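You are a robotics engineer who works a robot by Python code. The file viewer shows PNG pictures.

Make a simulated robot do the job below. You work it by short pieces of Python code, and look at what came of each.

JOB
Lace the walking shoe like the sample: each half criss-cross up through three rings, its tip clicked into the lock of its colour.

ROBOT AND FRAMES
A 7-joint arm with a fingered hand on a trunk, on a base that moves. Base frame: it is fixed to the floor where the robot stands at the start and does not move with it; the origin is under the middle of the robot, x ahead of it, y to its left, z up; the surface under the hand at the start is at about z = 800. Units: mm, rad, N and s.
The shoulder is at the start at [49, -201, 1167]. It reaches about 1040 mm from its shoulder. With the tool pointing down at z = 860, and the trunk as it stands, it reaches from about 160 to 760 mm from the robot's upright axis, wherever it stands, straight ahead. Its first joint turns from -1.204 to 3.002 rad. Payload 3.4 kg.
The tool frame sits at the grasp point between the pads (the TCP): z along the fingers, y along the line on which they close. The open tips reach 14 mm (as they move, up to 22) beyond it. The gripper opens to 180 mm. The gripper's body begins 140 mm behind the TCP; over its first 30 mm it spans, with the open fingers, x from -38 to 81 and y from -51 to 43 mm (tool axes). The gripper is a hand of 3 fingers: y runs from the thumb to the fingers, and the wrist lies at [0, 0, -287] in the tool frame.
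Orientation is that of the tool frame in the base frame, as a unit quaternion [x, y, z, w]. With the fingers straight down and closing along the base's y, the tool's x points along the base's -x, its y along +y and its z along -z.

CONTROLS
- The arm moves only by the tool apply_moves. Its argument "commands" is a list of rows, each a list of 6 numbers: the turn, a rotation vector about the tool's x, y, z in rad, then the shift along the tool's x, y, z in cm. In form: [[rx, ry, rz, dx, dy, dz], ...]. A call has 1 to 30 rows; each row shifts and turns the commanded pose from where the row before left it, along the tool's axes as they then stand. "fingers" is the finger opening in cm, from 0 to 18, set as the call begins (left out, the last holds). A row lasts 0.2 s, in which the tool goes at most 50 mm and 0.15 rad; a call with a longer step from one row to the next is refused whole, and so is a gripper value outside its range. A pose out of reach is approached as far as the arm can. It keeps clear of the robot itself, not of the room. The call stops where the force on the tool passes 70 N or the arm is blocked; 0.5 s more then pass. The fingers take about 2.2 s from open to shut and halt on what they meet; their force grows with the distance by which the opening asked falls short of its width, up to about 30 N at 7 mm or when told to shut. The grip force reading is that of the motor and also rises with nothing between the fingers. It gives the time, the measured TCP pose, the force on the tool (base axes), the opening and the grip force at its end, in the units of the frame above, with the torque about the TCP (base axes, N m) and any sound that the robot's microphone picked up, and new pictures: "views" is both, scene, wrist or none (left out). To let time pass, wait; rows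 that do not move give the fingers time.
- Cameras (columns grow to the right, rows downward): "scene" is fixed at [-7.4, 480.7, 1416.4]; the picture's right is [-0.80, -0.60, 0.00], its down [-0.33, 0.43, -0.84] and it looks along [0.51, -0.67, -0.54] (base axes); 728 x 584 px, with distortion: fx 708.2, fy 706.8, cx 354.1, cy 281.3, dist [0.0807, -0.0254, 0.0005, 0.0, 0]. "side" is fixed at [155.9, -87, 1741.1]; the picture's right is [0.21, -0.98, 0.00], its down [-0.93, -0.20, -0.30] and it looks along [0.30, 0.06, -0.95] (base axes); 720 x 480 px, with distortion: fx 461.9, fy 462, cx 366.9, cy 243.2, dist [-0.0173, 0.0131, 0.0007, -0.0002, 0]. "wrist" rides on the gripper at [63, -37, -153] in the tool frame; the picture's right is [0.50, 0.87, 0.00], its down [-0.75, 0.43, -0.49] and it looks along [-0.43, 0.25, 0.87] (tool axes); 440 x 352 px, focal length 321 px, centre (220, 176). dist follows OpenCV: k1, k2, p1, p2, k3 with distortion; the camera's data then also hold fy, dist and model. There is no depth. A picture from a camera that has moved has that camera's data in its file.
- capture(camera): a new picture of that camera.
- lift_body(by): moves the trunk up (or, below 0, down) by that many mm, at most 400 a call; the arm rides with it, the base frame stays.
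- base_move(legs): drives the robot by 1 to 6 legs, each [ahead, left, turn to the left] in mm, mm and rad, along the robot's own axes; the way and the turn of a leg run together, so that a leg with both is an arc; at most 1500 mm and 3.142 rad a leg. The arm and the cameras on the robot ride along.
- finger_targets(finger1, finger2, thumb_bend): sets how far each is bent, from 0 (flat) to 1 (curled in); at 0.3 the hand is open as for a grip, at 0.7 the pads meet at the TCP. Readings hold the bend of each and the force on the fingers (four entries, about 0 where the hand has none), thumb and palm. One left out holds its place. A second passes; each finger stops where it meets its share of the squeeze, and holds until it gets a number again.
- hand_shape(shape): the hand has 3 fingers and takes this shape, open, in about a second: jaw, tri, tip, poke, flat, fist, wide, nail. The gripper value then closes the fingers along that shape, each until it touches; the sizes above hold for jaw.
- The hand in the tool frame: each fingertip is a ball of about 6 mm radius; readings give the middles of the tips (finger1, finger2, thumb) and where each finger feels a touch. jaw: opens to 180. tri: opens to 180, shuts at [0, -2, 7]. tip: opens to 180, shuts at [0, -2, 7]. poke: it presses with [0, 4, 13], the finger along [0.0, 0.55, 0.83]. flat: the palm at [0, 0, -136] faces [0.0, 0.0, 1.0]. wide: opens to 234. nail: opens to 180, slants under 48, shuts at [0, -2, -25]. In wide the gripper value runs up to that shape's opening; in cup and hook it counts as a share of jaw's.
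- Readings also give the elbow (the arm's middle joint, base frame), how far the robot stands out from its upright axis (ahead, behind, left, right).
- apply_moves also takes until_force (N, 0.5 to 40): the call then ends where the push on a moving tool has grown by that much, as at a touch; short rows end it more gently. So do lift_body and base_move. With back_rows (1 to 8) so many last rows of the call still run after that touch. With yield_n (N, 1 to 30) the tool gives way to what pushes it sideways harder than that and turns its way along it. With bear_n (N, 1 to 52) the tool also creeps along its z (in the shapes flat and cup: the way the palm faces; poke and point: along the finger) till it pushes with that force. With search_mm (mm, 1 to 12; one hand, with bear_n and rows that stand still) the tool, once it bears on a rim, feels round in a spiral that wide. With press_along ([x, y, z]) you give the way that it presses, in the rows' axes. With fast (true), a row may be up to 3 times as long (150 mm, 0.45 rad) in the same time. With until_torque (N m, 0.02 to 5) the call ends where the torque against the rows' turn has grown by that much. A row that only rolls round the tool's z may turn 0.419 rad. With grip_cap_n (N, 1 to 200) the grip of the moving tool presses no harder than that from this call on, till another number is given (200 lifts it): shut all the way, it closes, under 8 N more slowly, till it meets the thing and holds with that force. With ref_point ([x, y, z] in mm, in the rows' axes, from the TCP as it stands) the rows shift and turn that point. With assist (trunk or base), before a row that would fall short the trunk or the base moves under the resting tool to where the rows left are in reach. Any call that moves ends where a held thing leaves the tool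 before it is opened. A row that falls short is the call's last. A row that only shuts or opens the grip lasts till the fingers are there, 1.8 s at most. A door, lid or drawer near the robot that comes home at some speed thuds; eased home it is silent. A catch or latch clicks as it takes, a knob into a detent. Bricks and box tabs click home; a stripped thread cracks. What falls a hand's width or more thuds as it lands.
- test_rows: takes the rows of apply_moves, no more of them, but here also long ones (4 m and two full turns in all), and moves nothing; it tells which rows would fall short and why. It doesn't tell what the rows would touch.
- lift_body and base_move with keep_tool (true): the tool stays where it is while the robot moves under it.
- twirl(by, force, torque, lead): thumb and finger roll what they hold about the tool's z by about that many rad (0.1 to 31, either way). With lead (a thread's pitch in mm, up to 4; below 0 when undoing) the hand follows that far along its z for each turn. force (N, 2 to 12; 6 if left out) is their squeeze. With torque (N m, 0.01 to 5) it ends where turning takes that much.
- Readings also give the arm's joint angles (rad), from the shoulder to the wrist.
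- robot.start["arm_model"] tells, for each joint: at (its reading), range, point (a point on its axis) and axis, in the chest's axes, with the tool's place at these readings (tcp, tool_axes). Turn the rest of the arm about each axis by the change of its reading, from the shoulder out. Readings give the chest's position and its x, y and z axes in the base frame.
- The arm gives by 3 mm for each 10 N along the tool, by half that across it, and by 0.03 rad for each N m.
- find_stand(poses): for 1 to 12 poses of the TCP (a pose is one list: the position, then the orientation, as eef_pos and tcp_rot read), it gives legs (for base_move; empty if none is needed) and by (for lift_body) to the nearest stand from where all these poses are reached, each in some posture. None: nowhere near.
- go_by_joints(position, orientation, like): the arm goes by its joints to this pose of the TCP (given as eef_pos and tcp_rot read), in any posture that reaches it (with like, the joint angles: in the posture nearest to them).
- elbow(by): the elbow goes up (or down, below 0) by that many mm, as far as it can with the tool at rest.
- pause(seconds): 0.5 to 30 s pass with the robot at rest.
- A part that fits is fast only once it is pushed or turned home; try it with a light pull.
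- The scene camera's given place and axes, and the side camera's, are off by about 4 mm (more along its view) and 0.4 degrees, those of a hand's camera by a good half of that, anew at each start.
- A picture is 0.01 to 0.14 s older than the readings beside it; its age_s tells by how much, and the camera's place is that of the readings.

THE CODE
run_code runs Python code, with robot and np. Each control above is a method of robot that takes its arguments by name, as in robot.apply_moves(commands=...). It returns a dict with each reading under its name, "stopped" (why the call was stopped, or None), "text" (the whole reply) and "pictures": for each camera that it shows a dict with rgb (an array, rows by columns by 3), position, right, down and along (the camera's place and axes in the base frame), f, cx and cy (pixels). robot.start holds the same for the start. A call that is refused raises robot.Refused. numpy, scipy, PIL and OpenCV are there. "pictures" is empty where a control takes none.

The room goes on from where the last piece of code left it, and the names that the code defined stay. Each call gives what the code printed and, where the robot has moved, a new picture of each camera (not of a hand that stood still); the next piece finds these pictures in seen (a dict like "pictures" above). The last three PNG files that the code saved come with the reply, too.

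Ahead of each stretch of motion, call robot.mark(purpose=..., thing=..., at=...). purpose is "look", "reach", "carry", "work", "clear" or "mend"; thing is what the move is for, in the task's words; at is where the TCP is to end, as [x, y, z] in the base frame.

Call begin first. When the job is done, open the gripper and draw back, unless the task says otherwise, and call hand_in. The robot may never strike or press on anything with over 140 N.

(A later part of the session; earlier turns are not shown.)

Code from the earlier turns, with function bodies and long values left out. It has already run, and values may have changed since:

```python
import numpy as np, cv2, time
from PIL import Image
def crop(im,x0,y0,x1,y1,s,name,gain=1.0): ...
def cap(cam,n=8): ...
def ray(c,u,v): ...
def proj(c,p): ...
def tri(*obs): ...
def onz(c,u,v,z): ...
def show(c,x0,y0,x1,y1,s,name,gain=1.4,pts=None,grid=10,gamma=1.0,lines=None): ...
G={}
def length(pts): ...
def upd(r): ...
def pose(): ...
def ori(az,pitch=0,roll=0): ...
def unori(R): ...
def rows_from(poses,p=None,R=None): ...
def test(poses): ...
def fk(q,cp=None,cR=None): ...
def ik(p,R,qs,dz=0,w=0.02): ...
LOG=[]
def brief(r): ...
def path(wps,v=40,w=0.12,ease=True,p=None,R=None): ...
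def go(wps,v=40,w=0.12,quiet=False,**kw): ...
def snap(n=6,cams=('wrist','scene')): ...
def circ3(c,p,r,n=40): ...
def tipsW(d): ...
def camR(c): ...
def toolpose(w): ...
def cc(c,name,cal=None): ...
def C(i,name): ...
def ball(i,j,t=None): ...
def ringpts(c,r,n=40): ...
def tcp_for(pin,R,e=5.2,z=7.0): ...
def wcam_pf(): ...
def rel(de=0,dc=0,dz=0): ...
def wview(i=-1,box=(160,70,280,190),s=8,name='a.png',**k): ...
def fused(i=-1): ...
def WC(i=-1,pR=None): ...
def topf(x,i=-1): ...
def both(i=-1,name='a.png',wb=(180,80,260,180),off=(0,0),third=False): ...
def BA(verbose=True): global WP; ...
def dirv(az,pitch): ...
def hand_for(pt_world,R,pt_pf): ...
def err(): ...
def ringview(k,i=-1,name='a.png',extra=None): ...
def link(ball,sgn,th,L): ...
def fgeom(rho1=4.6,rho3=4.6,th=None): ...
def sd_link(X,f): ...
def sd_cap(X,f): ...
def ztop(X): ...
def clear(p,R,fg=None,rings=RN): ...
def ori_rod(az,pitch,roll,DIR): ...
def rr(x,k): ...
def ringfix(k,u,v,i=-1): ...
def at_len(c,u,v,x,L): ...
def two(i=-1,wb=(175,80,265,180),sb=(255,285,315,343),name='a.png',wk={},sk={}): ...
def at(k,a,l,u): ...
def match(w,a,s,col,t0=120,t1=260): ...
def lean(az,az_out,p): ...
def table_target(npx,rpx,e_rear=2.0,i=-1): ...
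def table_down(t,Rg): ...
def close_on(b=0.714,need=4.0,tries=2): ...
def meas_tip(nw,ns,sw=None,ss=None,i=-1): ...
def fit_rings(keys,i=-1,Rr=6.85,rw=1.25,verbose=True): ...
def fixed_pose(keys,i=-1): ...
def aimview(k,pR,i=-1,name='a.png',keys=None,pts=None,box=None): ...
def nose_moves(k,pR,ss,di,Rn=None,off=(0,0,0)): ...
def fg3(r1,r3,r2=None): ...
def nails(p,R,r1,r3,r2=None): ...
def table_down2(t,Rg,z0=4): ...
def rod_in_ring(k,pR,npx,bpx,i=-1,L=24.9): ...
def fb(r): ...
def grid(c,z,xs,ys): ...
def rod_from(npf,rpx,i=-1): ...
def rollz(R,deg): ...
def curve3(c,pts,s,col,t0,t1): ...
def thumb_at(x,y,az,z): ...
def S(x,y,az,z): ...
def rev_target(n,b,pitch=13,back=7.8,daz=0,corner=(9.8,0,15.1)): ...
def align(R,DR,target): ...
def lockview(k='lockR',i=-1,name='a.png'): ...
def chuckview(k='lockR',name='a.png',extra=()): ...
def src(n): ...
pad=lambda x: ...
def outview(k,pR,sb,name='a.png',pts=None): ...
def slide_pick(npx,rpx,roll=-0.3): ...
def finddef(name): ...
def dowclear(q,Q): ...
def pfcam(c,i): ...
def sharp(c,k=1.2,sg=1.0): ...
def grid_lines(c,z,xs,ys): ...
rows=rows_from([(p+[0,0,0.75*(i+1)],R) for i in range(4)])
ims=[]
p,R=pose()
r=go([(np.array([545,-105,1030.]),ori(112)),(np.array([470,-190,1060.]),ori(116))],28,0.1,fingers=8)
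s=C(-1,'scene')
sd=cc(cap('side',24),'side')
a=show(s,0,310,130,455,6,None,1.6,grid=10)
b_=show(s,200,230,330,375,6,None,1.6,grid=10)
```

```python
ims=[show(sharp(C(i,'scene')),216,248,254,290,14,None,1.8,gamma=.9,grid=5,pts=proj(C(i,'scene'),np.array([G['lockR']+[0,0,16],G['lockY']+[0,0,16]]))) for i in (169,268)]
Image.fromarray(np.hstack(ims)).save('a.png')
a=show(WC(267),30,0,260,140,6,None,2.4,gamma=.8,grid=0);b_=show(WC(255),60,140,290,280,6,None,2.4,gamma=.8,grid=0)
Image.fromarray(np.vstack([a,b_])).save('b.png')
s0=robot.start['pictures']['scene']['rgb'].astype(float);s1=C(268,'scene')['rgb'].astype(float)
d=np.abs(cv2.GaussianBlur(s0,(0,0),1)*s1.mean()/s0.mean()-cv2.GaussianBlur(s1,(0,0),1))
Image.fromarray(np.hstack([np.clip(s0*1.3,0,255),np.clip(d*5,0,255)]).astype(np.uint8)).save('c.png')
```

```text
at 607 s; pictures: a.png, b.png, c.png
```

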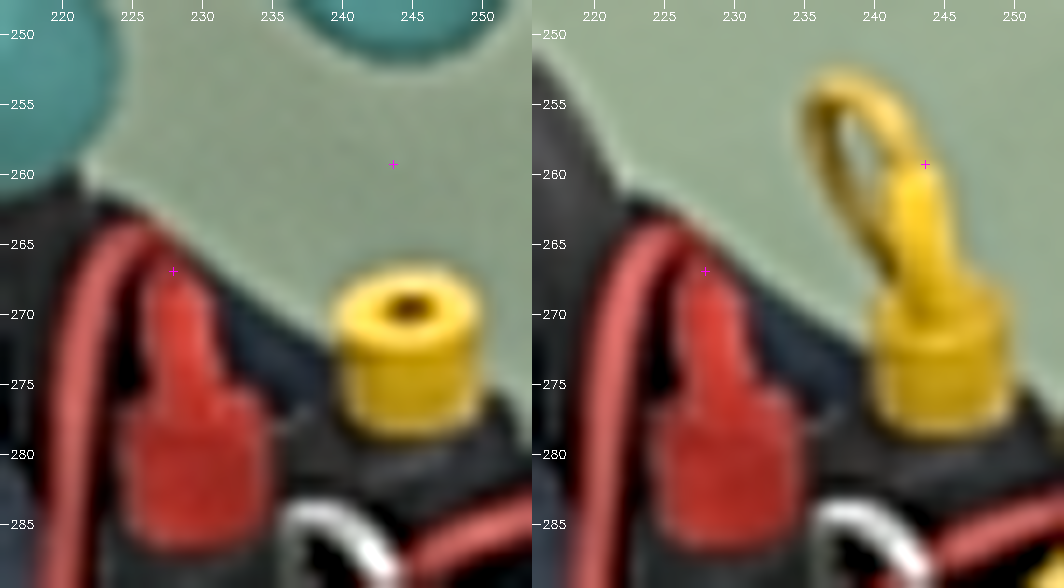

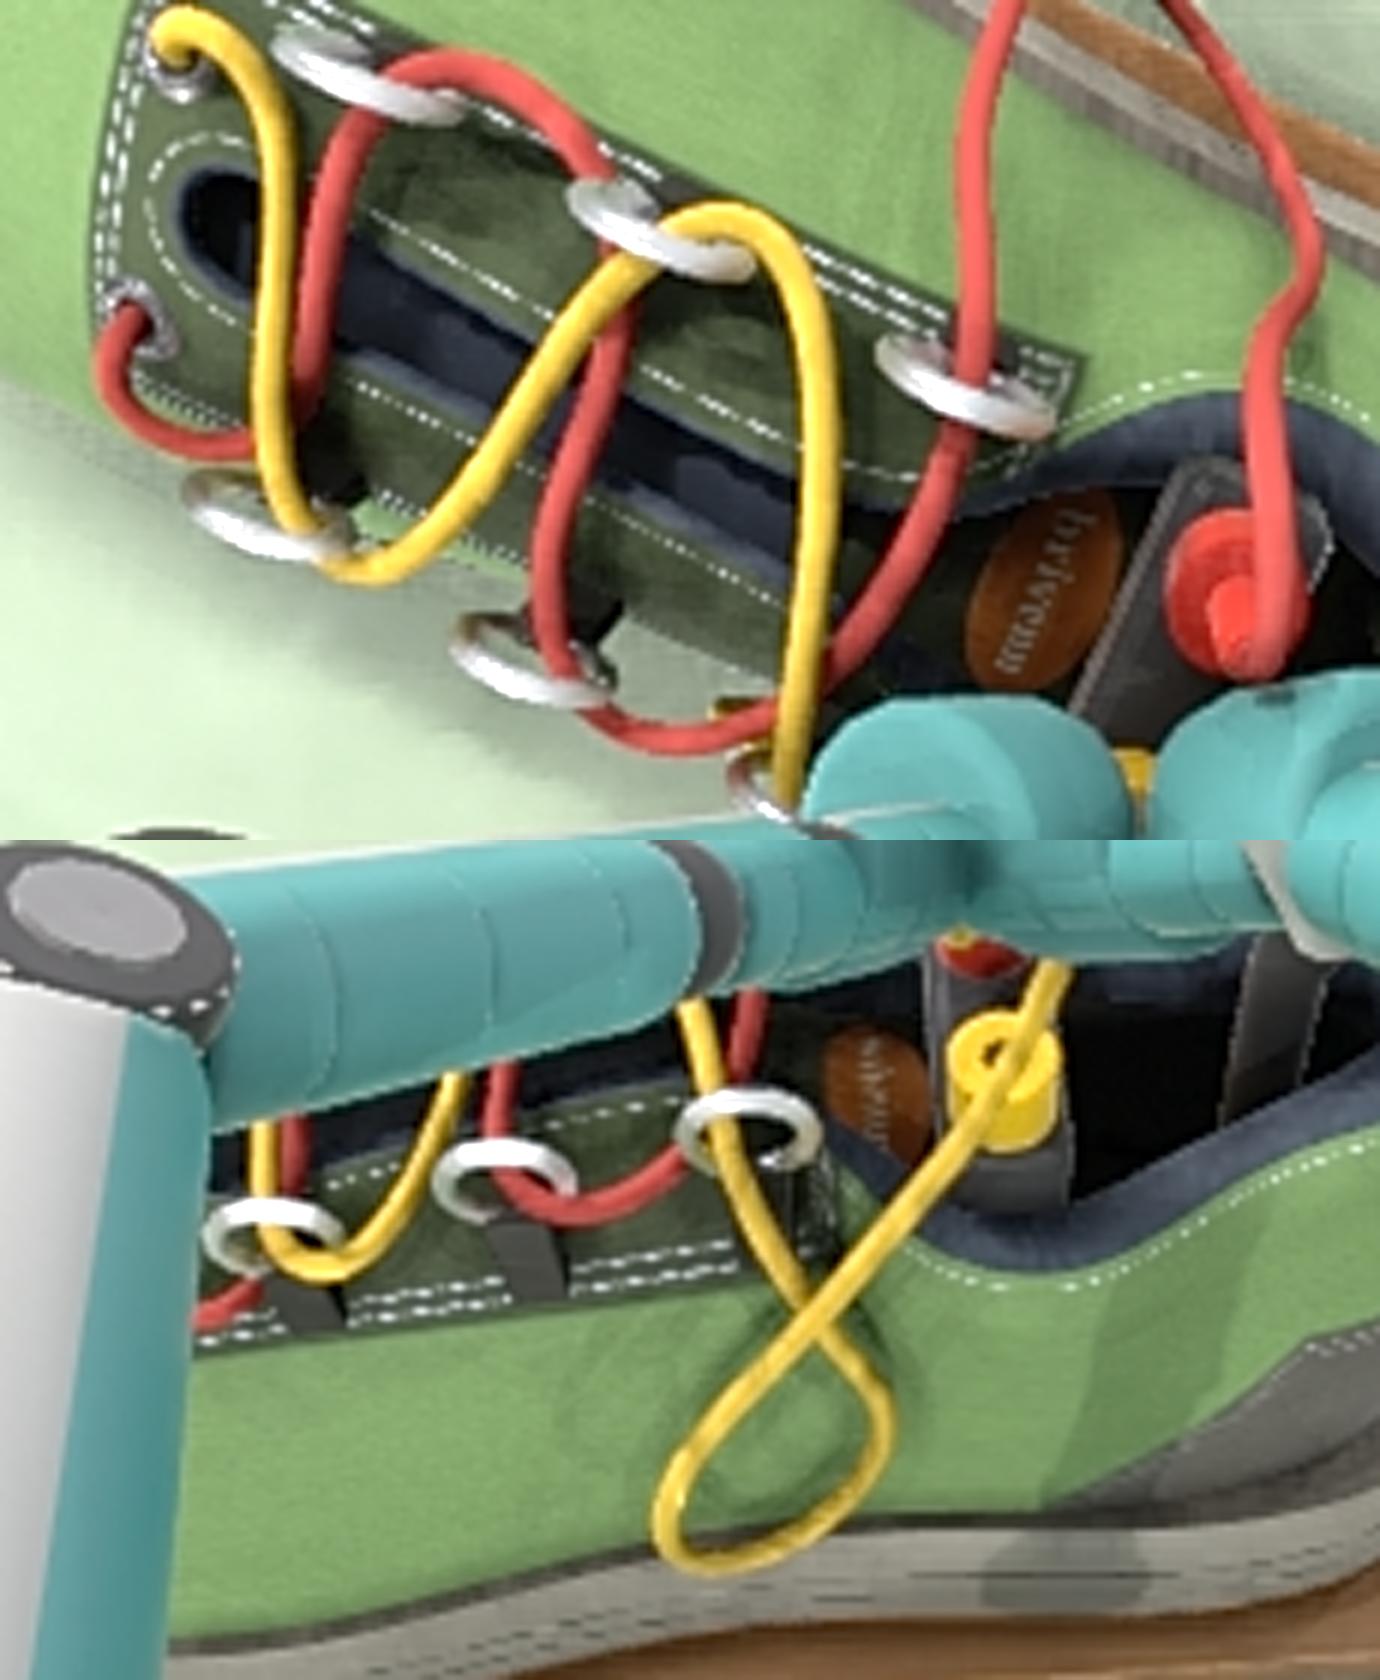

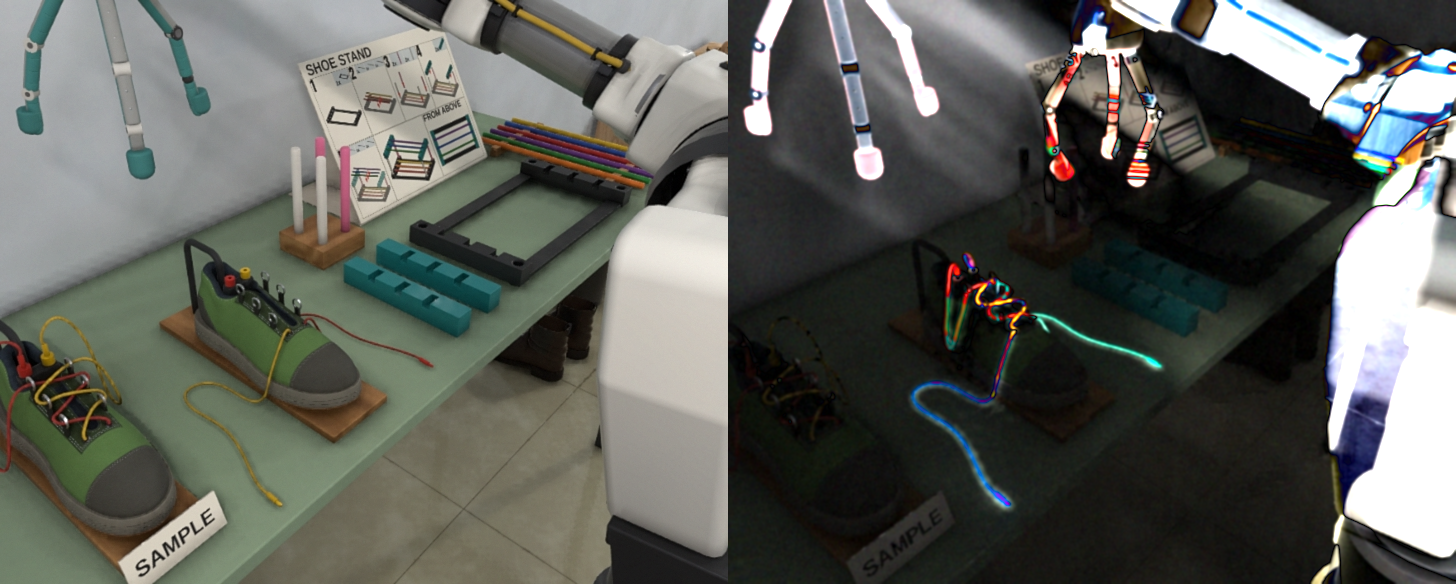

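Request:
hand_in()

```text
Handed in.
```

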